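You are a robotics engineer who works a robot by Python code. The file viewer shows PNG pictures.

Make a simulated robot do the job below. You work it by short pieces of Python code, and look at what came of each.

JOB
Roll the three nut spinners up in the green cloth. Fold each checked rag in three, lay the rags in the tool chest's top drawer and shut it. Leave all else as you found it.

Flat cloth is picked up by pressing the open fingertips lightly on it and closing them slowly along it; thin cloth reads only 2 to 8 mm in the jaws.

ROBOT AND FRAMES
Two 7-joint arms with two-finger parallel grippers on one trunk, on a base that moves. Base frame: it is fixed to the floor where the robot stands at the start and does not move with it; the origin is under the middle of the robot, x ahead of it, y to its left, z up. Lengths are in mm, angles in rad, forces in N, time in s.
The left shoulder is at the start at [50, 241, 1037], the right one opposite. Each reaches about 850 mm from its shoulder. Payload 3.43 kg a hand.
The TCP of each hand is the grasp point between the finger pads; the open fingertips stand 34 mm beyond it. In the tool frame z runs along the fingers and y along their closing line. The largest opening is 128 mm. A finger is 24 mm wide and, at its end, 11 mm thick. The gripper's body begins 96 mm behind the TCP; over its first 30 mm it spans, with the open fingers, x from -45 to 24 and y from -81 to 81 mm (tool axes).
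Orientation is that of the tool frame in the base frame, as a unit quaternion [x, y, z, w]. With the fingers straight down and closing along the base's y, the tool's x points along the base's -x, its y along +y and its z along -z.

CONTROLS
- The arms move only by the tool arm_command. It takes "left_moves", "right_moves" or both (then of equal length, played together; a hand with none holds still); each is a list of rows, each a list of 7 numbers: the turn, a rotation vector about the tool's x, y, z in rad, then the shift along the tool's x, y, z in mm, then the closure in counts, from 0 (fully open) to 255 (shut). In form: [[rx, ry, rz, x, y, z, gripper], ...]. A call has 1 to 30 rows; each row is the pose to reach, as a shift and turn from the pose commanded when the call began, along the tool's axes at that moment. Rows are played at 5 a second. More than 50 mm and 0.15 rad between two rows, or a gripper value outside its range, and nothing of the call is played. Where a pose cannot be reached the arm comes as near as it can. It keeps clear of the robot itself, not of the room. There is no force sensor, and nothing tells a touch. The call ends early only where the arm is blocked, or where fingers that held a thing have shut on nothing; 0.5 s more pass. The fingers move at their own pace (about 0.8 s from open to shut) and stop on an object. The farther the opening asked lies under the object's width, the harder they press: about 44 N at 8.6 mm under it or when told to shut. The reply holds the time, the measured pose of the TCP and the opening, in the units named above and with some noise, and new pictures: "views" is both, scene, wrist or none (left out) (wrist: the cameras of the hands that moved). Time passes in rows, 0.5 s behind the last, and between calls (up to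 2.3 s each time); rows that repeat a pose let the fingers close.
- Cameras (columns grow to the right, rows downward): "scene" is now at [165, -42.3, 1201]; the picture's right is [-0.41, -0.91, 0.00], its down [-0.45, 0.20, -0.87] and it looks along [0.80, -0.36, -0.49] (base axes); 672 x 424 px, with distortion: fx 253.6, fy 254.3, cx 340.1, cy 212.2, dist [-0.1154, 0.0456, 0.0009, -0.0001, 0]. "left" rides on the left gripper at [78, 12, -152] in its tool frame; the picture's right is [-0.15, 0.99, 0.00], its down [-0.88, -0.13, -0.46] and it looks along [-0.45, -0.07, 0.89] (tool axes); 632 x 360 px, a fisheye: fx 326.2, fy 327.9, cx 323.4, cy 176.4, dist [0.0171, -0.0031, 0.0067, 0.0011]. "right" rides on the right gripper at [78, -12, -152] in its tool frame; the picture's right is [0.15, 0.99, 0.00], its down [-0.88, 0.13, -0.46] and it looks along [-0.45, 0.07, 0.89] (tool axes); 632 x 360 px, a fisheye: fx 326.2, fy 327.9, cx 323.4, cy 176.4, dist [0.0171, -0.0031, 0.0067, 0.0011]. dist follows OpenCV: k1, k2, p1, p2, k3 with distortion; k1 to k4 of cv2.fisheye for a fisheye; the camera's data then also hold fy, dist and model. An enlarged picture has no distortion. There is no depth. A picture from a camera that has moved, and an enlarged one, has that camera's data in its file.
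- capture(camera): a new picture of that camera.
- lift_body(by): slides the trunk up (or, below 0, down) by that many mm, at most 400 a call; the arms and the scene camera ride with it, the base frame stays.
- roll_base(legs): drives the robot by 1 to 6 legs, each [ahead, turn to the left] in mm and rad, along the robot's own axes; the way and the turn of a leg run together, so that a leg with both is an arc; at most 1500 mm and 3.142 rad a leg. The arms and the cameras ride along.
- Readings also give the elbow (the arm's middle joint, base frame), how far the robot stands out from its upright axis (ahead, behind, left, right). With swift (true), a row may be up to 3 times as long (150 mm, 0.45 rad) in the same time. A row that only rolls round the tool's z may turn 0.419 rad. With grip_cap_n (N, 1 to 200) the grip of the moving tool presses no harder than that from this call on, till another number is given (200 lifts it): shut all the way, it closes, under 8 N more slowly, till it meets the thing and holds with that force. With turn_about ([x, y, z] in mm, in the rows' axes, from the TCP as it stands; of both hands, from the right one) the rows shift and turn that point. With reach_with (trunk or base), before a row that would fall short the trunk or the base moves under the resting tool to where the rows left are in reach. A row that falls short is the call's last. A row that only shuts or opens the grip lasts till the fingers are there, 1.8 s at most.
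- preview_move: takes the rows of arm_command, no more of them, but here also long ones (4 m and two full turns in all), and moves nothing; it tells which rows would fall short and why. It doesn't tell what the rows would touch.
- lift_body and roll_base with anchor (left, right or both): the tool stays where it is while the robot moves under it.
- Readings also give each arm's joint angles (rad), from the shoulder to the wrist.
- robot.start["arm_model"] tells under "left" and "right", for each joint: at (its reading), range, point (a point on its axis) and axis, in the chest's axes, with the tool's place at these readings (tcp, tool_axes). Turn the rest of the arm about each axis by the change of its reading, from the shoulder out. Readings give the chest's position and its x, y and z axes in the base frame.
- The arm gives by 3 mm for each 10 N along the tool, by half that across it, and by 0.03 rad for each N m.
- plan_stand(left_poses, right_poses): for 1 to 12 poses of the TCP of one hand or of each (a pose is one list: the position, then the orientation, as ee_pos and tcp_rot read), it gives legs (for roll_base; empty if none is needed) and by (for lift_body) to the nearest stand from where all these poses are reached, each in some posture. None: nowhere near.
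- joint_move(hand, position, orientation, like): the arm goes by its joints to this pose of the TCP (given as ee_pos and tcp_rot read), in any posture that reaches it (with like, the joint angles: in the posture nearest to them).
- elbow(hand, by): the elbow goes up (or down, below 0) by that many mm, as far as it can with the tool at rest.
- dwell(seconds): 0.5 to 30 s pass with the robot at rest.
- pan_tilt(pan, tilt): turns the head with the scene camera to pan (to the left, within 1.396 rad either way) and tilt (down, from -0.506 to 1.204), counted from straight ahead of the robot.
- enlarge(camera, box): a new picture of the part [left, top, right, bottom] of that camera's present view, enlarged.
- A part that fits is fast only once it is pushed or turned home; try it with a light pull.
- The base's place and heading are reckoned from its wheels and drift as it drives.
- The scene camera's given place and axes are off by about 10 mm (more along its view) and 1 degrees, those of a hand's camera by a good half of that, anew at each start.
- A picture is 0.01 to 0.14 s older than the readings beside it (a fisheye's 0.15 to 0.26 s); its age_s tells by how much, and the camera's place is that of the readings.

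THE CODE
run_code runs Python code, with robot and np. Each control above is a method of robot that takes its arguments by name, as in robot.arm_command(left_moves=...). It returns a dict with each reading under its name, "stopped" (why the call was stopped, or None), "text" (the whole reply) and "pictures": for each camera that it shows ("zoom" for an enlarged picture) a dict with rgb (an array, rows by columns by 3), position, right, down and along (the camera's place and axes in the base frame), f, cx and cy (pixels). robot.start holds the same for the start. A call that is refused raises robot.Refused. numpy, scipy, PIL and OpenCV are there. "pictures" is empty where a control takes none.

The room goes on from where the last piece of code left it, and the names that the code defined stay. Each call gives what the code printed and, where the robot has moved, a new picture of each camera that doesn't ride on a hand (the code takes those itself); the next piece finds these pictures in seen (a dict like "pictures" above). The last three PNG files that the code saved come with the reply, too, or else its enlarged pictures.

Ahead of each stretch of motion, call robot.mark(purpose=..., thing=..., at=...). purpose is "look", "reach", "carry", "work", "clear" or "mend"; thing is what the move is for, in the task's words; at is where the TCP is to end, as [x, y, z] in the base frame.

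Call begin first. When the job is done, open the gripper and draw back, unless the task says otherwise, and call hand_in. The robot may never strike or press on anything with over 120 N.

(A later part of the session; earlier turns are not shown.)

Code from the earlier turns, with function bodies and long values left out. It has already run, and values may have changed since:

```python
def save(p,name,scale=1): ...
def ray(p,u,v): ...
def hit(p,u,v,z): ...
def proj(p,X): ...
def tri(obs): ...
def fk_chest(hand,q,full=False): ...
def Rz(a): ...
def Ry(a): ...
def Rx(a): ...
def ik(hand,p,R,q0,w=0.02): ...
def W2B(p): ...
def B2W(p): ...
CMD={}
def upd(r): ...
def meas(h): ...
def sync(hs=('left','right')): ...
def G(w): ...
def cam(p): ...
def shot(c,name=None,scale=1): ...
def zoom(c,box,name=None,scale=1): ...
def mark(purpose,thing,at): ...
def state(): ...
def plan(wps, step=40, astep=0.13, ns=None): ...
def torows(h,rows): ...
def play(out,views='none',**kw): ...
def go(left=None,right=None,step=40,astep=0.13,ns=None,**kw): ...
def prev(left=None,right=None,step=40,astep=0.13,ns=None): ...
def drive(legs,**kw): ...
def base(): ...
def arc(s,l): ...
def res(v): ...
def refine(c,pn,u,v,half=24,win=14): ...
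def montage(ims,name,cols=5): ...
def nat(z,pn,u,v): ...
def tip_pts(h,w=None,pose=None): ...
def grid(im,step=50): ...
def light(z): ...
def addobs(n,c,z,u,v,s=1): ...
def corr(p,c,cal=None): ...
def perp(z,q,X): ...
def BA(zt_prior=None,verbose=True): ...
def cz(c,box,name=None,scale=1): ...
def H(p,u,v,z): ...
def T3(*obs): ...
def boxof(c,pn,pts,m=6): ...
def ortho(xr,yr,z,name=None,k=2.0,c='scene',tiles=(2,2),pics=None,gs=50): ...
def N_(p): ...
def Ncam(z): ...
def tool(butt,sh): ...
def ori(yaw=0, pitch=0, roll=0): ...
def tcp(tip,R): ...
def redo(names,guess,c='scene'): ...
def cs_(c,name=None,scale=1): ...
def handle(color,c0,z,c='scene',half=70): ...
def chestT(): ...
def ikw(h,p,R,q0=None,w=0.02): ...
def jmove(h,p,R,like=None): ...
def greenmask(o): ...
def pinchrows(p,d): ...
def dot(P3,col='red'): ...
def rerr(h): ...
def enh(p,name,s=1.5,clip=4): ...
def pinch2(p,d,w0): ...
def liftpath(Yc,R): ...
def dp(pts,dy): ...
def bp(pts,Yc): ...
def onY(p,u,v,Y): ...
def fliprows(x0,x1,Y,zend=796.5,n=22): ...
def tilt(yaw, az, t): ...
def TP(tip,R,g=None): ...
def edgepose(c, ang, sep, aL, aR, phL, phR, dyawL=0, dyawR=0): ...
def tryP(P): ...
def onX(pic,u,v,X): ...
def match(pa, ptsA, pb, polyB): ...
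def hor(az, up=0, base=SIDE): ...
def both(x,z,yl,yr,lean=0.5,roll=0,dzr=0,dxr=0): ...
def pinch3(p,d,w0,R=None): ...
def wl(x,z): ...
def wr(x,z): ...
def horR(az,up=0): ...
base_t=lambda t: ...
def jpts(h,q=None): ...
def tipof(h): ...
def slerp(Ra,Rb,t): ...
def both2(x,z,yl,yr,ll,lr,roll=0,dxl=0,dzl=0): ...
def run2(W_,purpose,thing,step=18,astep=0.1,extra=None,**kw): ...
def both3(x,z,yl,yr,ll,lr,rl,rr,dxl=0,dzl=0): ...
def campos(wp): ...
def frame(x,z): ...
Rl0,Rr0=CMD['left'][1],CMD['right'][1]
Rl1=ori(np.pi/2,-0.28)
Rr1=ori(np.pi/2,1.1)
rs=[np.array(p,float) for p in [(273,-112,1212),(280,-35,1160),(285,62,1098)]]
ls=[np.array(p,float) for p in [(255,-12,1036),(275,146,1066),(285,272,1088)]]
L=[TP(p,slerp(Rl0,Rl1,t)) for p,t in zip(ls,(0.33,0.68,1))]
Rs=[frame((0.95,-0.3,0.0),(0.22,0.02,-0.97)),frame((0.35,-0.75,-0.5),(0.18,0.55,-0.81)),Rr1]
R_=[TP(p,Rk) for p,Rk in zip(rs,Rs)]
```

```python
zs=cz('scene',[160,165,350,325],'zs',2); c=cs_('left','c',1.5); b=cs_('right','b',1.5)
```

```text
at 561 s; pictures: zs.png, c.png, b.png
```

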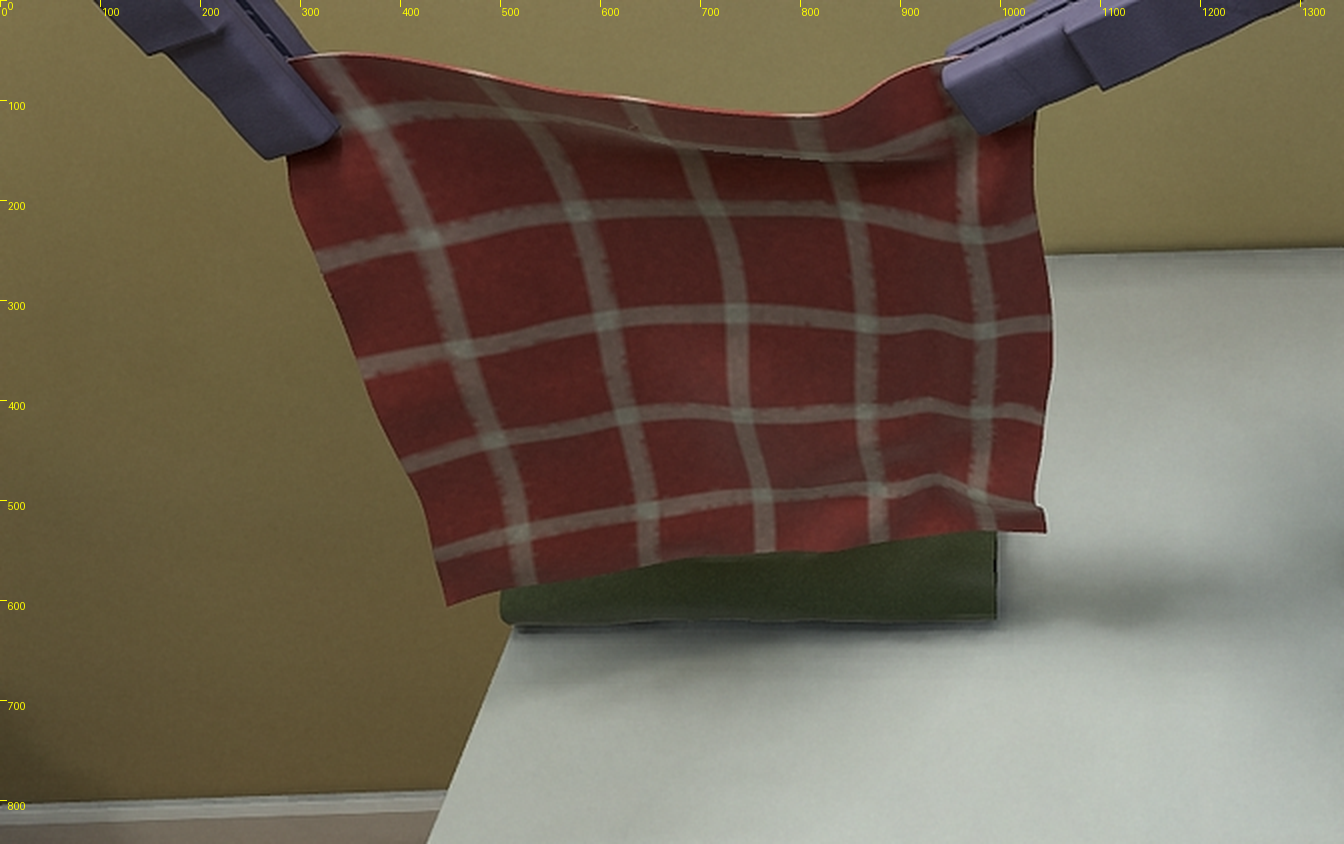

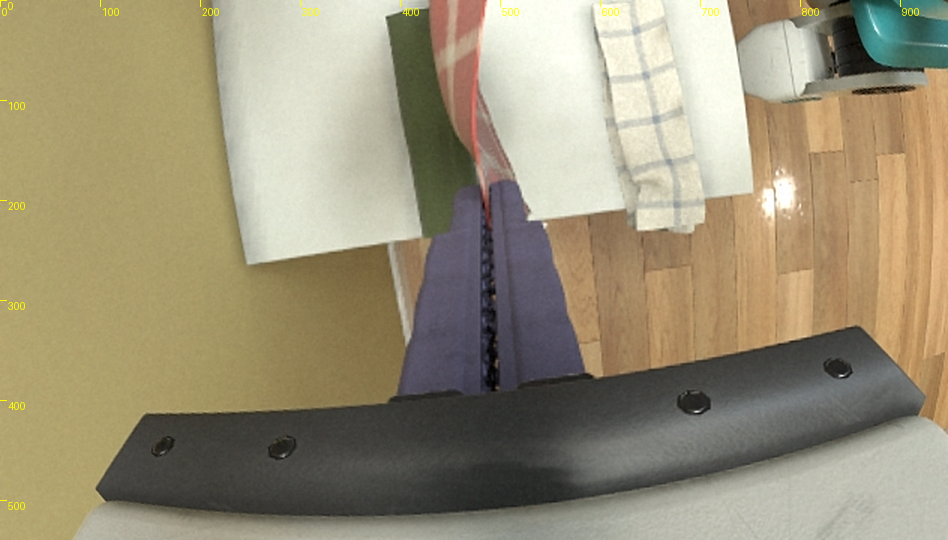

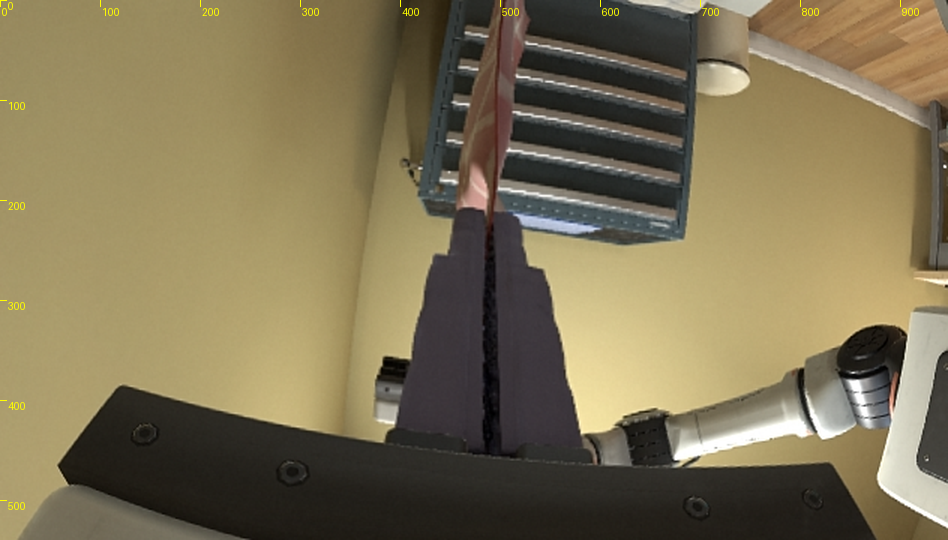

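```python
print('BL',T3((zs,447,605),(c,529,216)))
for nm,(u,v),X in [('BL',(447,605),270),('Bm',(765,552),285),('BR',(1047,533),285),('TL',(290,60),285),('TR',(945,60),285),('sag',(810,116),285)]: print(nm,onX(zs,u,v,X).round())
print([onX(zs,u,v,285).round() for u,v in [(968,120),(972,235),(985,330),(985,412),(978,495),(1035,222),(1051,325)]])
print([onX(zs,u,v,285).round() for u,v in [(365,118),(428,238),(460,350),(495,438),(518,533),(320,262)]])
print([onX(zs,u,v,290).round() for u,v in [(460,350),(607,320),(735,314),(865,323),(985,330)]])
```

```text
BL (array([263.6 , 299.45, 864.44]), [1.9, 1.9])
BL [270. 302. 857.]
Bm [285. 168. 867.]
BR [285.  45. 874.]
TL [ 285.  268. 1116.]
TR [ 285.   66. 1111.]
sag [ 285.  112. 1091.]
[array([ 285.,   61., 1088.]), array([ 285.,   64., 1040.]), array([285.,  63., 995.]), array([285.,  66., 951.]), array([285.,  73., 901.]), array([ 285.,   41., 1045.]), array([285.,  38., 996.])]
[array([ 285.,  253., 1094.]), array([ 285.,  251., 1045.]), array([285., 257., 992.]), array([285., 260., 944.]), array([285., 269., 885.]), array([ 285.,  291., 1035.])]
[array([290., 261., 987.]), array([ 290.,  202., 1000.]), array([ 290.,  155., 1002.]), array([290., 108., 995.]), array([290.,  63., 990.])]
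at 561 s; pictures: none, as the robot has not moved
```

```python
def bothR(x,z,yl=266,yr=52,ll=0.28,lr=1.1,rl=0,rr=0,dxl=0,dzr=8):
    return TP((x+dxl,yl,z),Ry(-rl)@ori(np.pi/2,-ll)),TP((x,yr,z+dzr),Ry(-rr)@ori(np.pi/2,lr))
W_=[bothR(292,1045,268,55),bothR(276,1012),bothR(237,991),bothR(204,967),bothR(177,936)]
if run2(W_,'work','red checked rag, lay the first third',step=20):
    print(jpts('right').round())
    zl=cz('left',[210,0,380,220],'zl',1.5); b=cs_('right','b',1.5); zs=cz('scene',[150,240,340,370],'zs',2)
```

```text
14 rows: every row is in reach
NOTE ["left joints allow a turn about the tool's z of: [2.094, -3.84]", "right joints allow a turn about the tool's z of: [2.269, -5.411]"]
left [176.82 274.97 969.  ] cmd-d [-0.18 -0.42  0.32] rot err 0.006 w 1.9 q [2.154, 1.176, -2.169, 1.998, -1.175, 1.248, -0.873] elb [ -54.  530. 1232.]
right [176.8  21.4 958.8] cmd-d [-0.2  -0.3  -0.62] rot err 0.004 w 1.9 q [1.726, 0.763, -2.105, 1.981, -0.255, 0.333, 1.595] elb [  59. -434. 1194.]
robot [-227.31    7.09] hd -0.004 chest [-224.42    9.3  1167.4 ] t 564.5 stopped None
[[-175. -168. 1167.]
 [-175. -232. 1167.]
 [-109. -296. 1178.]
 [  59. -434. 1194.]
 [ 109. -361. 1152.]
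 [ 176. -189. 1066.]
 [ 176. -140. 1041.]
 [ 176.   22.  959.]]
at 565 s; pictures: scene, zl.png, b.png, zs.png
```

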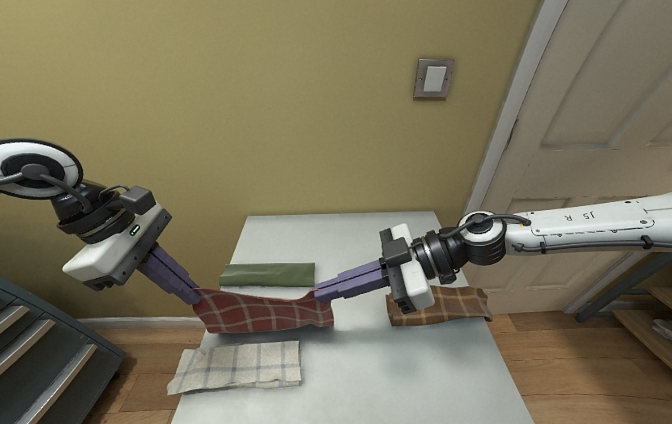

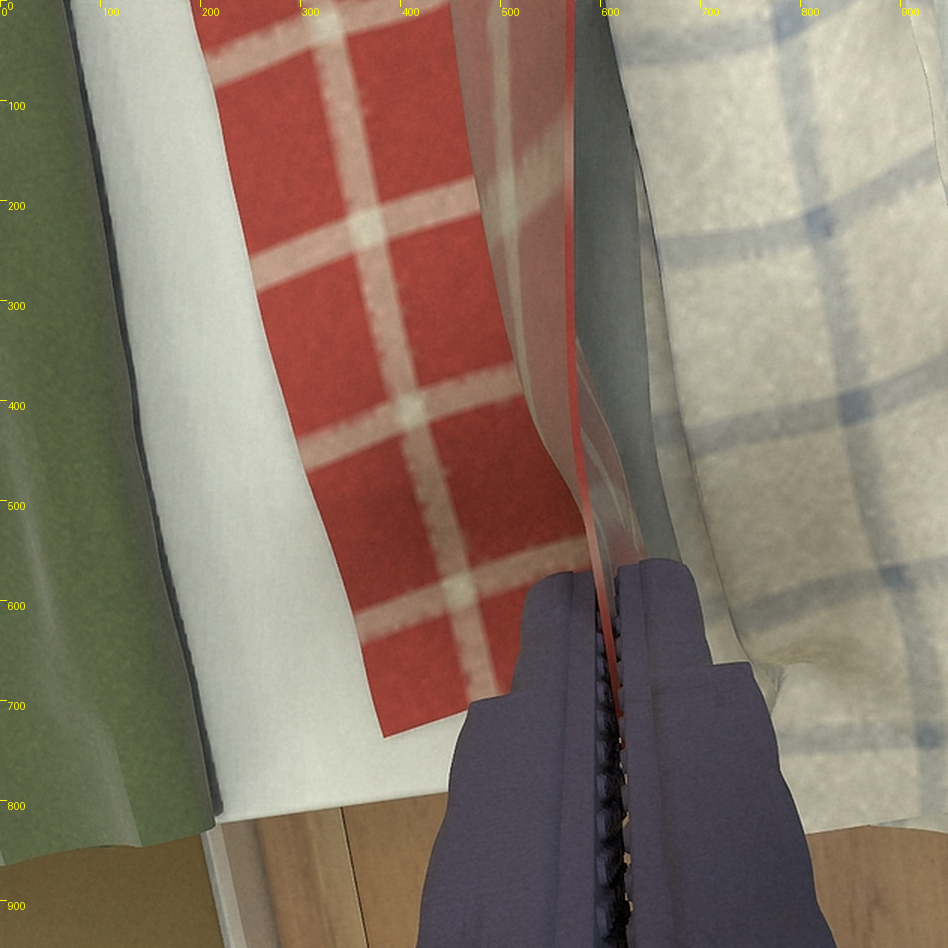

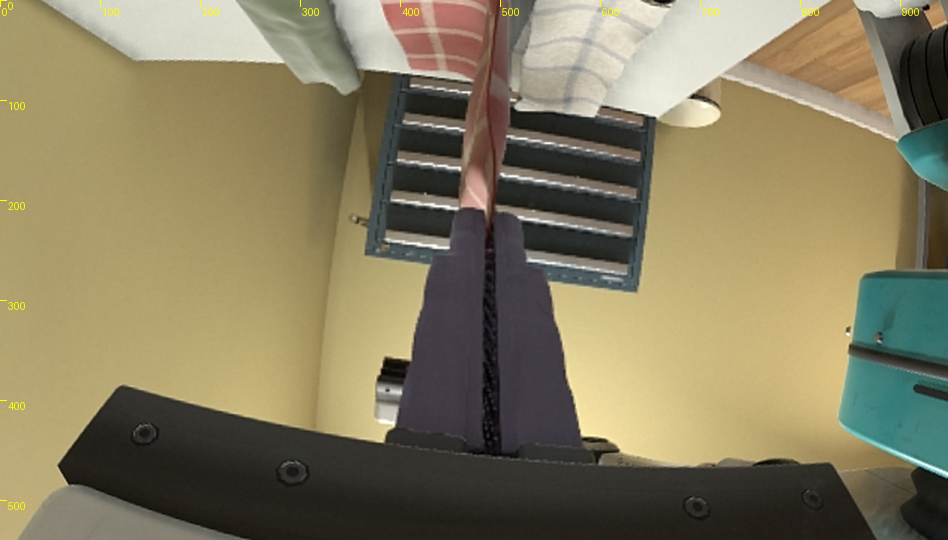

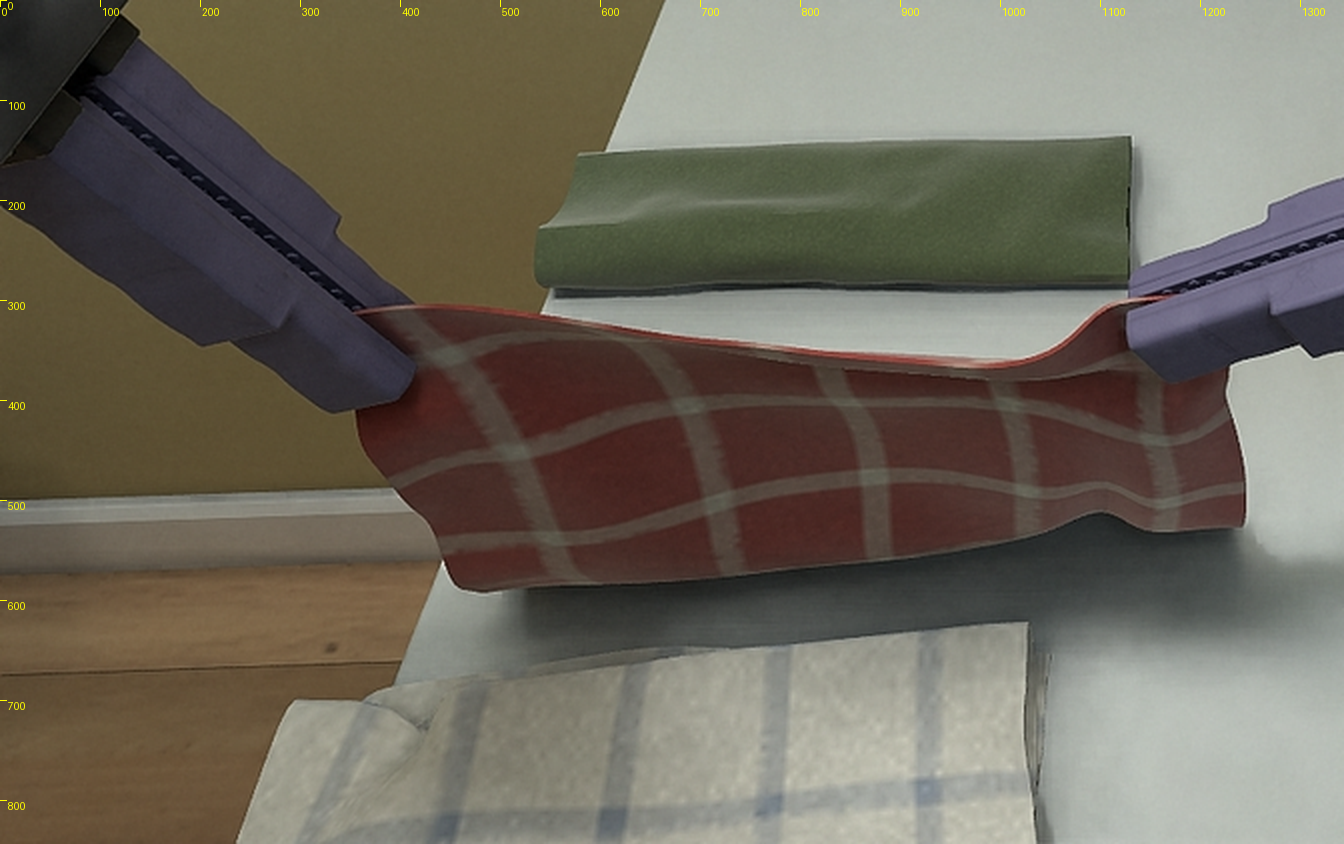

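```python
zl2=cz('left',[170,0,330,100],'zl2',1.5)
for u,v in [(385,738),(355,628),(302,455),(253,275),(210,72)]: print('L',H(zl,u,v,781).round())
```

```text
L [254. 298. 781.]
L [256. 266. 781.]
L [262. 217. 781.]
L [266. 169. 781.]
L [267. 119. 781.]
at 565 s; pictures: zl2.png
```

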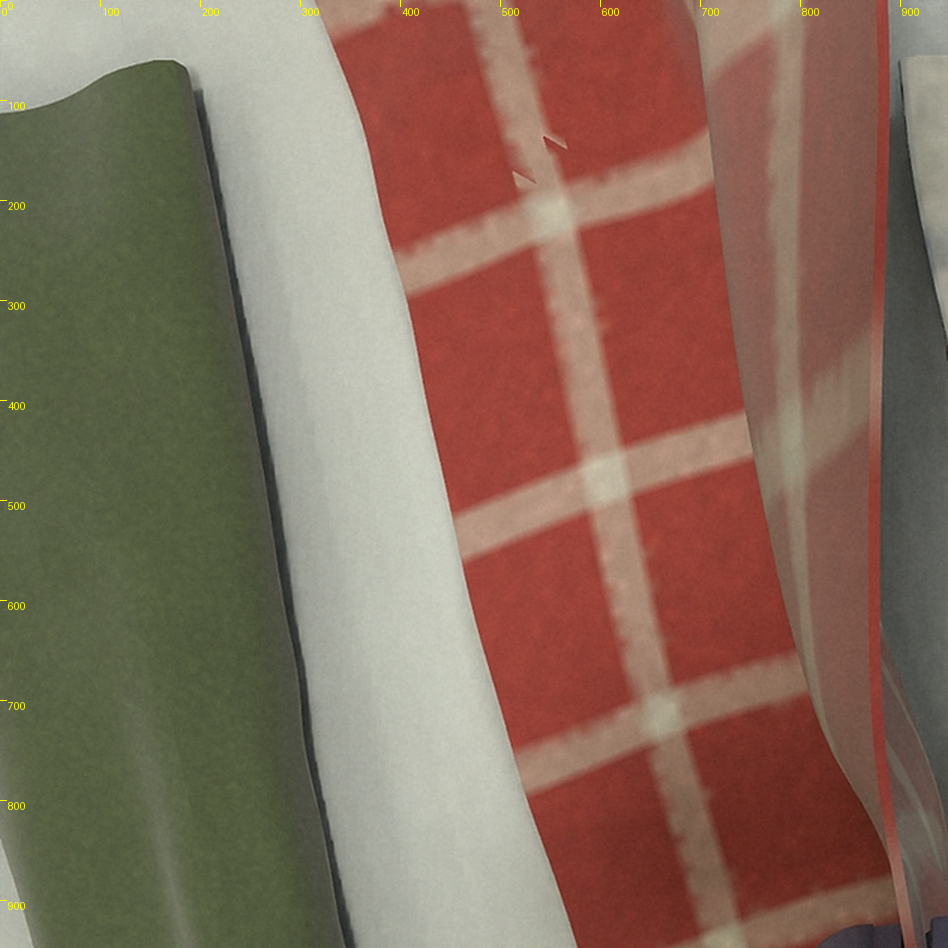

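```python
W_=[bothR(212,920,272,58,dxl=-8,dzr=7),bothR(250,887,278,64,rl=-0.1,rr=-0.1,dxl=-13,dzr=7),bothR(276,854,282,68,rl=-0.12,rr=-0.12,dxl=-15,dzr=7)]
if run2(W_,'work','red checked rag, lay the second third',step=18):
    print(jpts('right').round())
    zl=cz('left',[230,0,440,220],'zl',1.5); b=cs_('right','b',1.5); zs=cz('scene',[170,250,350,365],'zs',2)
```

```text
9 rows: every row is in reach
NOTE ["left joints allow a turn about the tool's z of: [1.92, -4.189]", "right joints allow a turn about the tool's z of: [1.92, -5.061]"]
left [264.71 290.2  886.5 ] cmd-d [-0.2  -1.2   0.06] rot err 0.006 w 1.9 q [1.847, 0.867, -2.171, 1.468, -1.016, 1.19, -1.164] elb [  35.  476. 1213.]
right [278.09  36.31 876.3 ] cmd-d [ 0.25 -1.39 -0.01] rot err 0.005 w 1.9 q [1.445, 0.49, -1.984, 1.335, -0.166, 0.675, 1.504] elb [ 103. -362. 1123.]
robot [-227.31    7.09] hd -0.004 chest [-224.72    9.27 1166.4 ] t 567.4 stopped None
[[-175. -168. 1166.]
 [-175. -232. 1166.]
 [ -94. -276. 1156.]
 [ 103. -363. 1123.]
 [ 173. -311. 1078.]
 [ 290. -173.  983.]
 [ 287. -124.  958.]
 [ 278.   37.  876.]]
at 567 s; pictures: scene, zl.png, b.png, zs.png
```

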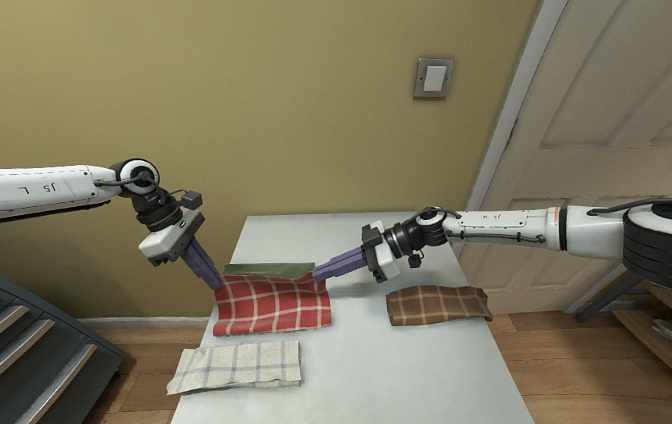

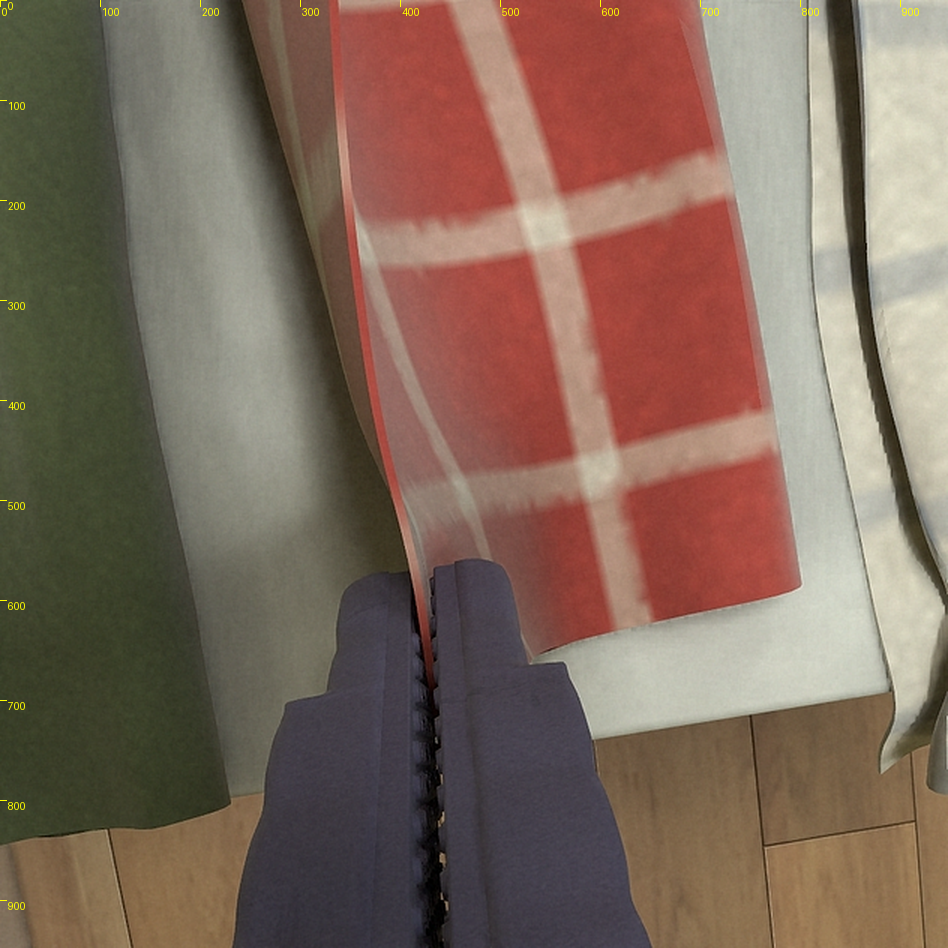

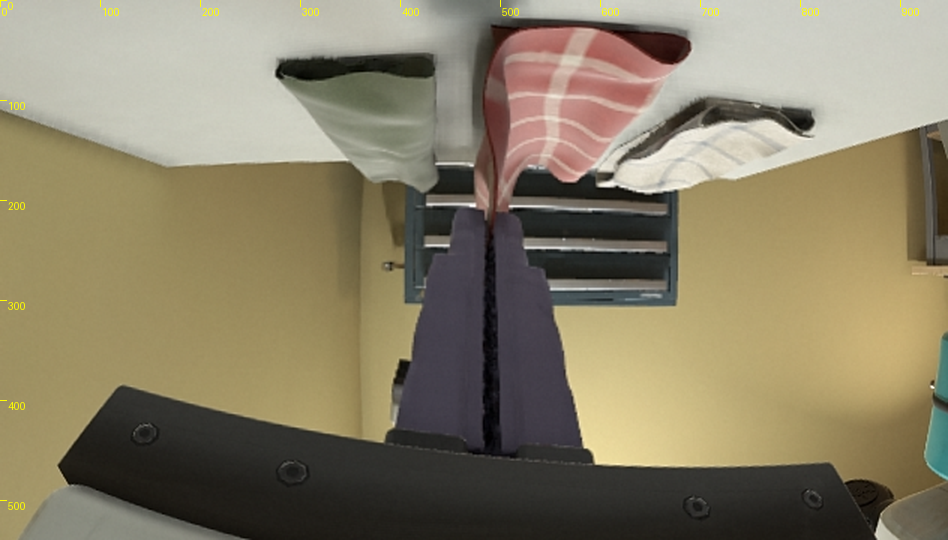

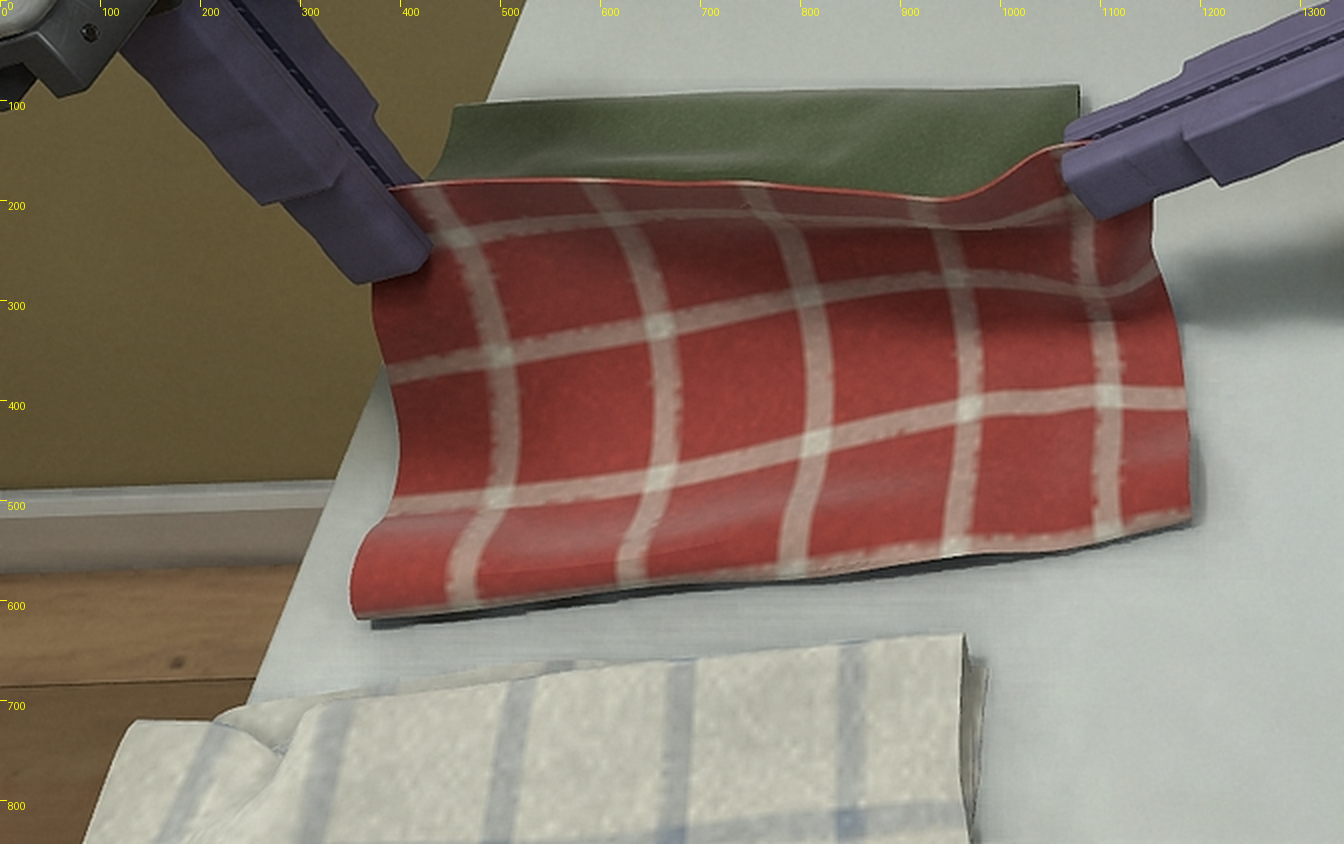

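```python
for u,v in [(1190,522),(1108,535),(955,552),(793,575),(630,585),(462,605),(357,617)]: print('apex',H(zs,u,v,786).round())
print('L apex',H(zl,800,585,786).round())
print('stripe3',T3((zs,497,497),(zl,600,472)),T3((zs,660,478),(zl,545,225)),H(zs,1107,397,785).round(),H(zs,970,408,785).round())
print('hem R',H(b,494,22,781).round(),H(b,600,25,781).round())
zr=cz('right',[300,0,480,130],'zr',1.5)
```

```text
apex [201.  34. 786.]
apex [198.  59. 786.]
apex [194. 107. 786.]
apex [189. 156. 786.]
apex [188. 206. 786.]
apex [183. 255. 786.]
apex [181. 286. 786.]
L apex [177. 288. 786.]
stripe3 (array([217.45, 257.31, 784.04]), [1.6, 1.6]) (array([222.66, 207.21, 781.97]), [1.8, 1.8]) [245.  61. 785.] [243. 107. 785.]
hem R [278.  38. 781.] [239.  33. 781.]
at 567 s; pictures: zr.png
```

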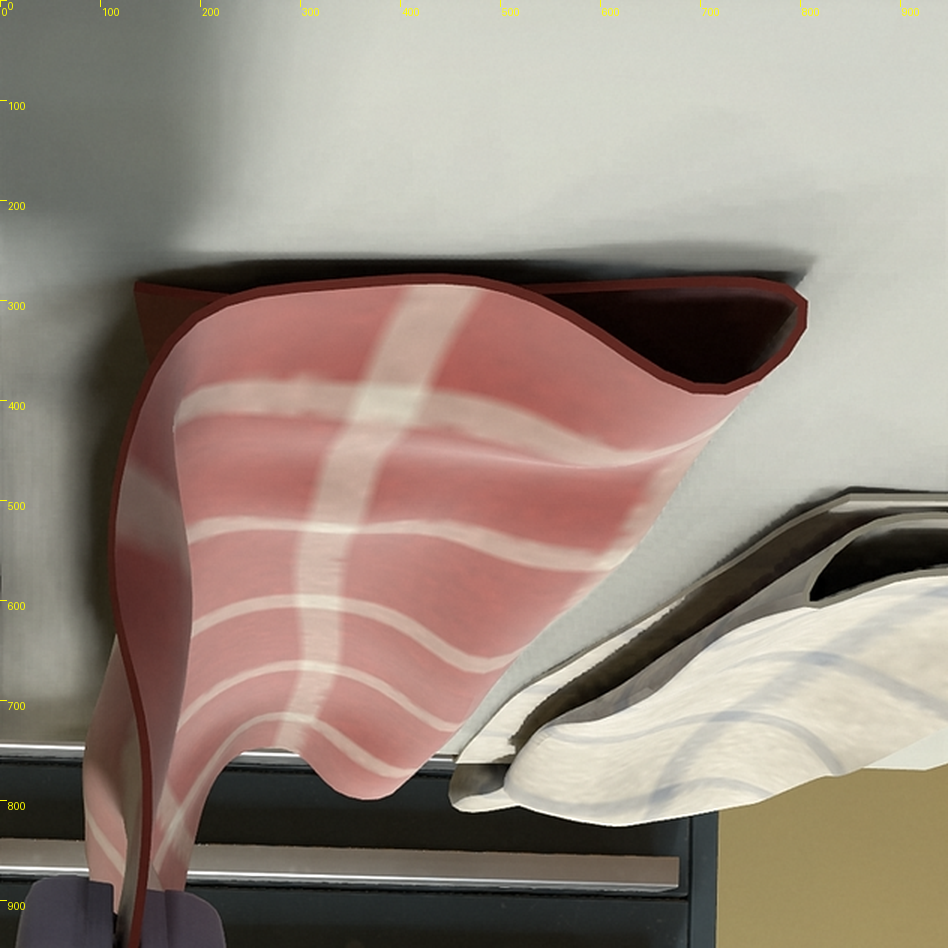

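```python
W_=[bothR(276,843,281,67,0.28,1.05,0.05,0.05,-17,7),bothR(253,836,279,65,0.3,0.95,0.3,0.3,-17,6),bothR(228,820,278,64,0.32,0.86,0.5,0.48,-16,5),bothR(212,801,277,63,0.33,0.8,0.62,0.58,-15,3)]
if run2(W_,'work','red checked rag, fold the last third',step=14):
    print(jpts('right').round())
    zl=cz('left',[200,0,420,220],'zl',1.5); zr=cz('right',[220,0,440,220],'zr',1.5); zs=cz('scene',[170,250,350,365],'zs',2)
```

```text
11 rows: every row is in reach
NOTE ["left joints allow a turn about the tool's z of: [2.618, -3.491]", "right joints allow a turn about the tool's z of: [4.363, -4.538]"]
left [178.36 287.2  827.5 ] cmd-d [ 0.05 -0.82  0.32] rot err 0.006 w 1.9 q [1.581, 1.482, -2.22, 2.26, -2.499, 0.48, -0.422] elb [-130.  557. 1155.]
right [198.9   37.88 823.7 ] cmd-d [-0.12 -0.73 -0.11] rot err 0.006 w 1.9 q [1.63, 0.426, -2.396, 1.993, -0.387, -0.468, 1.265] elb [ 113. -348. 1170.]
robot [-227.31    7.09] hd -0.004 chest [-224.43    9.4  1167.1 ] t 570.1 stopped None
[[-175. -167. 1167.]
 [-175. -232. 1167.]
 [ -91. -271. 1172.]
 [ 113. -348. 1170.]
 [ 125. -281. 1100.]
 [ 109. -131.  962.]
 [ 130.  -92.  930.]
 [ 199.   38.  823.]]
at 570 s; pictures: scene, zl.png, zr.png, zs.png
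```

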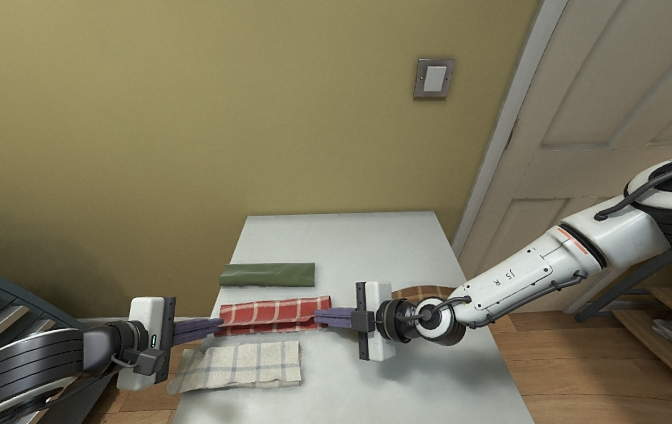

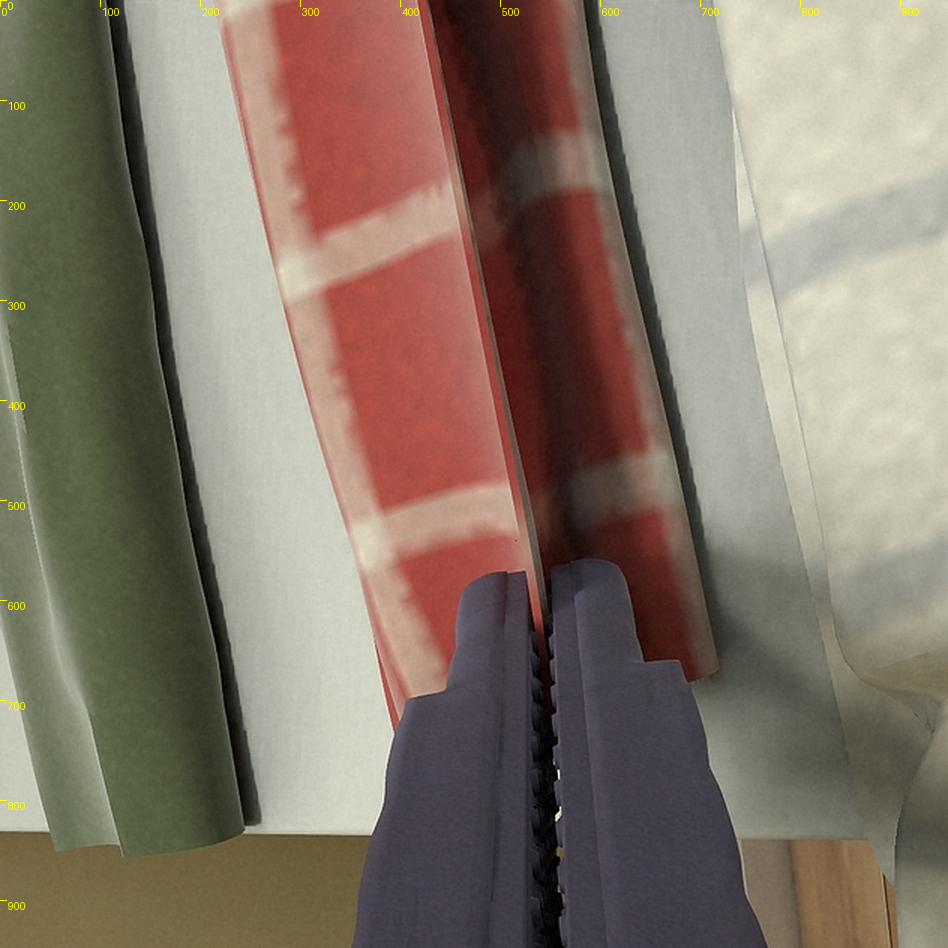

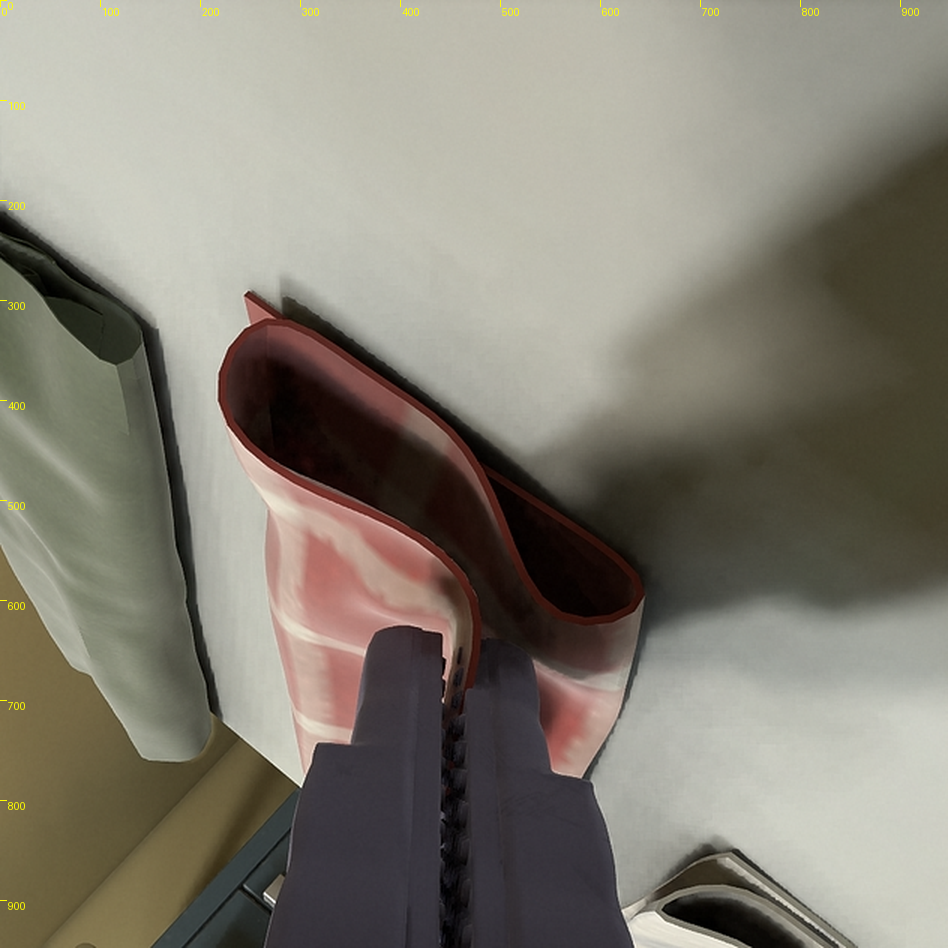

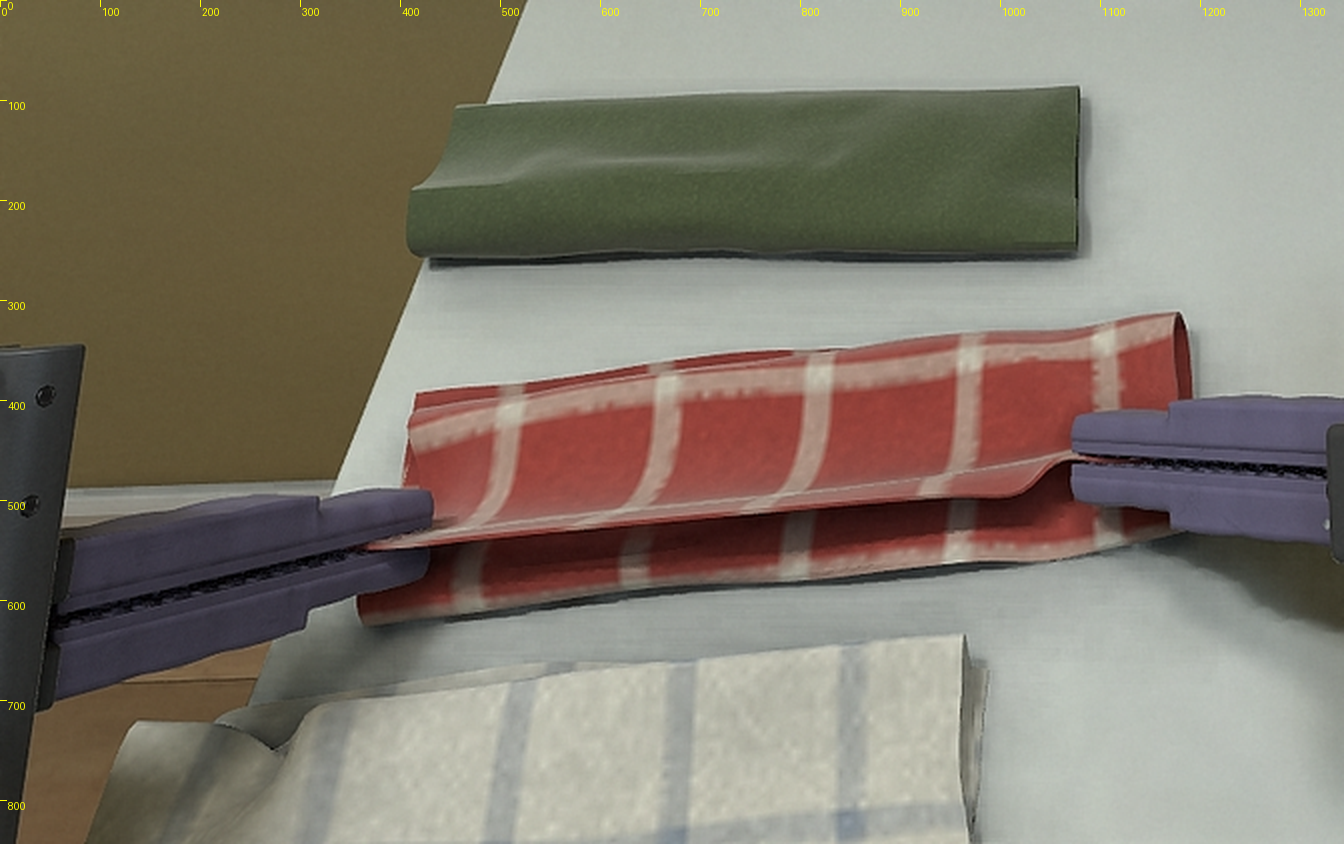

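```python
tl,tr=tipof('left'),tipof('right'); Rl,Rr=CMD['left'][1],CMD['right'][1]
Rp=ori(np.pi/2+0.09,0)
L=[TP(tl+[-2,2,3],Rl,G(16)),TP(tl+[-8,26,12],Rl,G(18)),TP((185,345,865),Ry(-0.35)@ori(np.pi/2,-0.35),G(30))]
R_=[TP(tr+[-2,0,4],Rr,G(16)),TP(tr+[-10,-30,14],Rr,G(18)),TP((236,6,822),ori(np.pi/2+0.09,0.2),G(52))]
r=prev(left=L,right=R_,step=25,astep=0.12)
if 'every row' in r['text']:
    mark('clear','red checked rag',R_[-1][0])
    go(left=L[:1],right=R_[:1],ns=[2]); go(left=L[1:],right=R_[1:],step=22,astep=0.12); state()
    zl=cz('left',[130,0,420,220],'zl',1.5); zr=cz('right',[200,40,460,260],'zr',1.5); zs=cz('scene',[170,250,350,365],'zs',2)
```

```text
10 rows: every row is in reach
NOTE ["left joints allow a turn about the tool's z of: [2.618, -3.491]", "right joints allow a turn about the tool's z of: [4.363, -4.538]"]
NOTE ["left joints allow a turn about the tool's z of: [1.745, -4.189]", "right joints allow a turn about the tool's z of: [3.84, -2.443]"]
left [173.71 355.69 895.1 ] cmd-d [-0.34 -0.97  0.1 ] rot err 0.005 w 30.8 q [1.747, 1.625, -1.962, 2.112, -1.508, 0.932, -1.203] elb [-170.  561. 1159.]
right [236.42  -1.73 854.9 ] cmd-d [-0.18 -1.   -0.42] rot err 0.006 w 52.4 q [1.852, 0.195, -2.218, 1.557, 2.033, -0.841, -0.564] elb [ 124. -277. 1240.]
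robot [-227.31    7.09] hd -0.004 chest [-224.43    9.4  1166.7 ] t 574.1 stopped None
at 574 s; pictures: scene, zl.png, zr.png, zs.png
```

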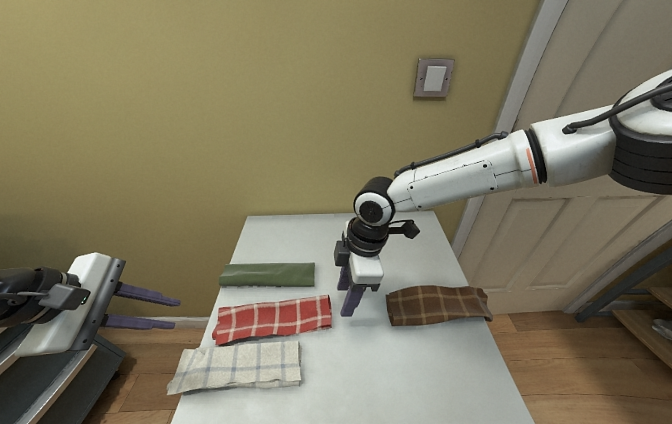

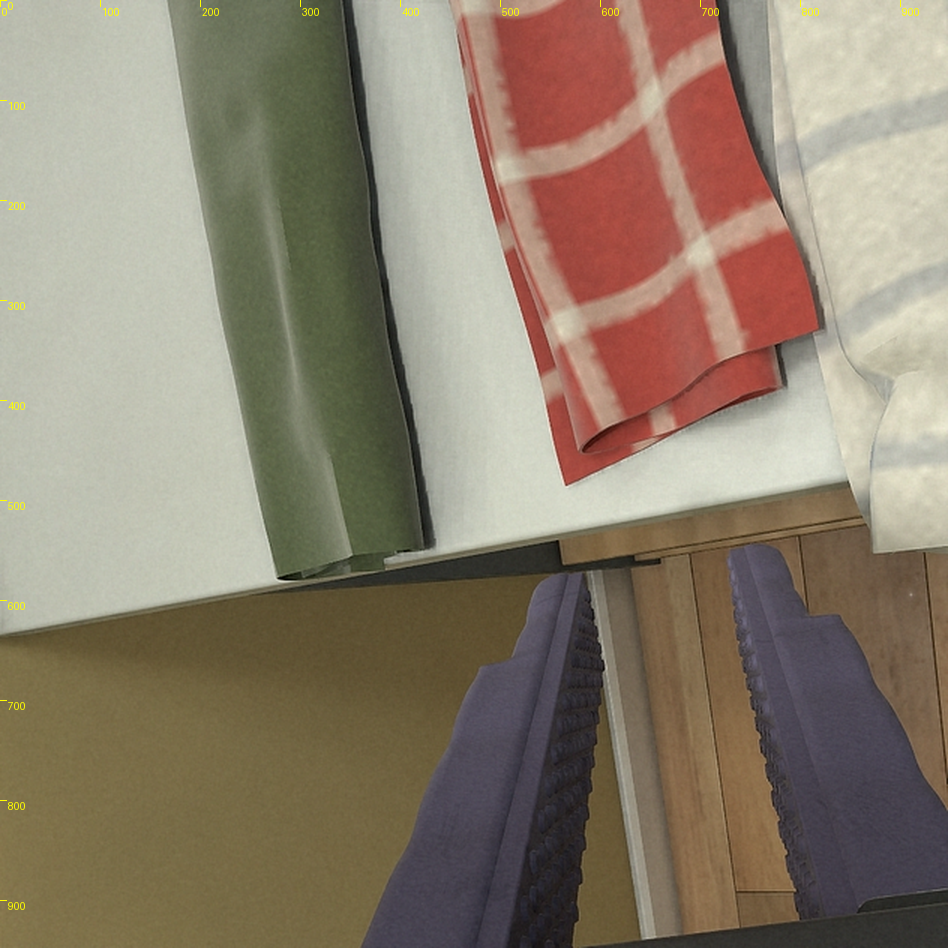

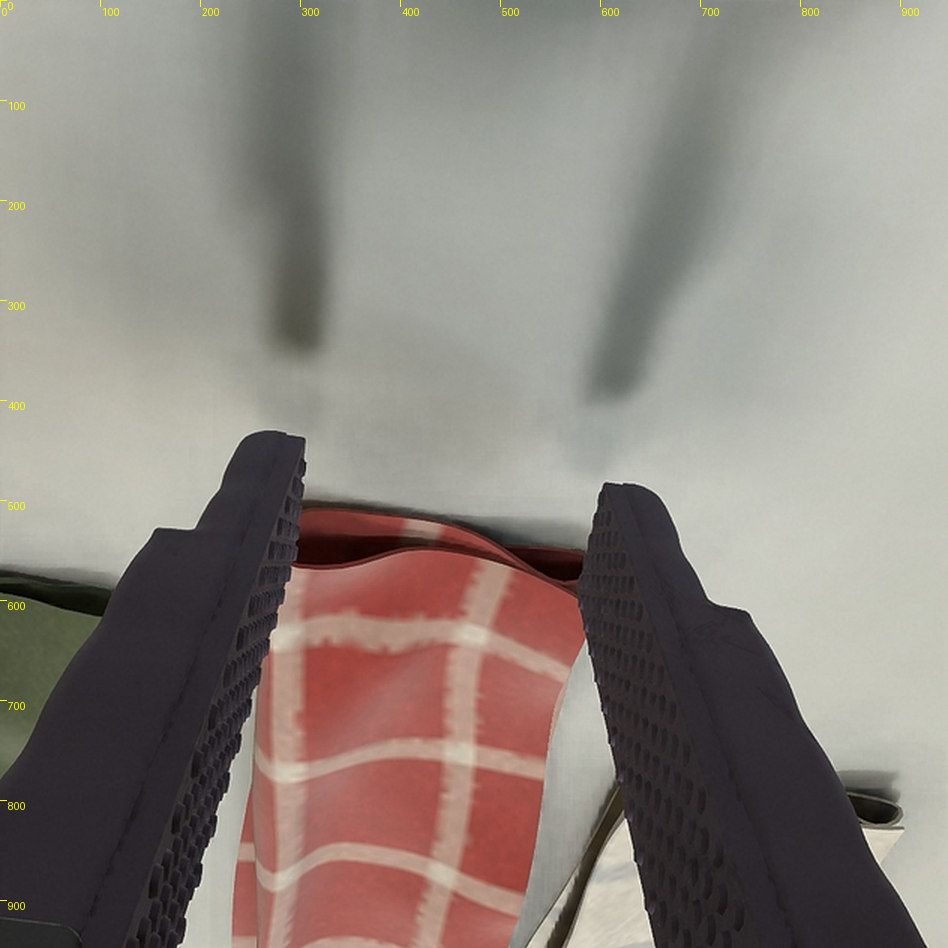

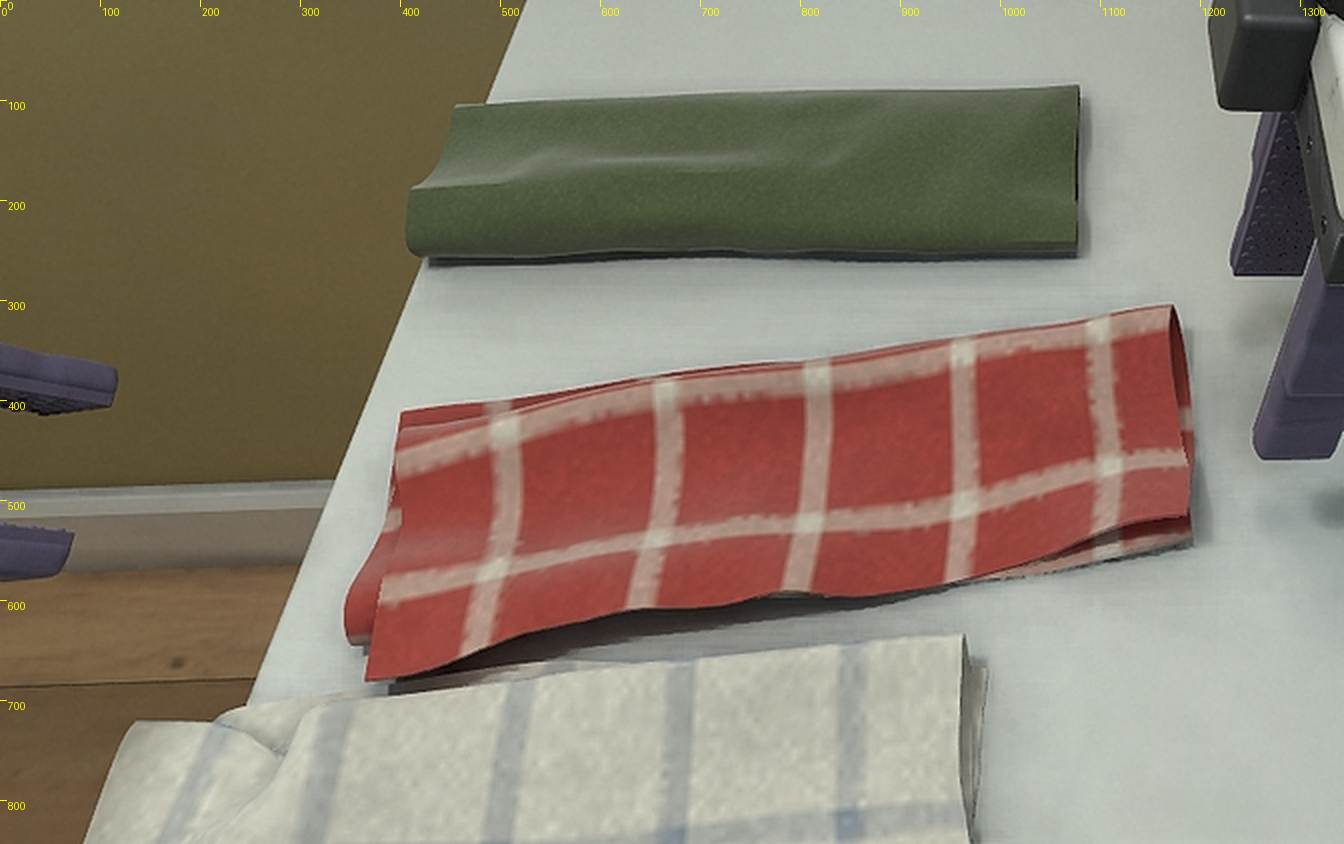

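```python
print([H(zs,u,v,z).round() for u,v,z in [(1192,545,781),(1172,305,795),(400,412,781),(347,640,786),(367,680,790)]],[H(zl,u,v,z).round() for u,v,z in [(567,485,781),(778,388,785),(818,328,790),(680,392,790)]])
Rp=ori(np.pi/2+0.05,0)
R_=[TP((236,12,792),Rp,G(54)),TP((236,17,780),Rp,G(54))]
R2=[TP((237,84,780),Rp,G(54))]
r=prev(right=R_+R2,step=15)
if 'every row' in r['text']:
    mark('work','red checked rag, slide to the table edge',R2[-1][0])
    go(right=R_+R2,ns=[2,2,7]); state()
    zl=cz('left',[180,20,460,260],'zl',1.5); zs=cz('scene',[150,260,330,400],'zs',2)
```

```text
[array([196.,  33., 781.]), array([273.,  39., 795.]), array([251., 299., 781.]), array([174., 287., 786.]), array([161., 274., 790.])] [array([248., 302., 781.]), array([173., 287., 785.]), array([158., 275., 790.]), array([201., 283., 790.])]
9 rows: every row is in reach
NOTE ["right joints allow a turn about the tool's z of: [3.142, -2.618]"]
left [173.6  355.78 895.3 ] cmd-d [-0.45 -0.88  0.3 ] rot err 0.004 w 30.8 q [1.747, 1.627, -1.96, 2.112, -1.508, 0.934, -1.203] elb [-170.  561. 1159.]
right [236.64  82.75 813.9 ] cmd-d [-0.36 -1.25 -0.1 ] rot err 0.008 w 52.4 q [1.644, -0.166, -2.103, 1.159, 1.876, -1.115, -0.384] elb [ 128. -165. 1178.]
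robot [-227.31    7.09] hd -0.004 chest [-224.62    9.28 1166.  ] t 577.1 stopped None
at 577 s; pictures: scene, zl.png, zs.png
```

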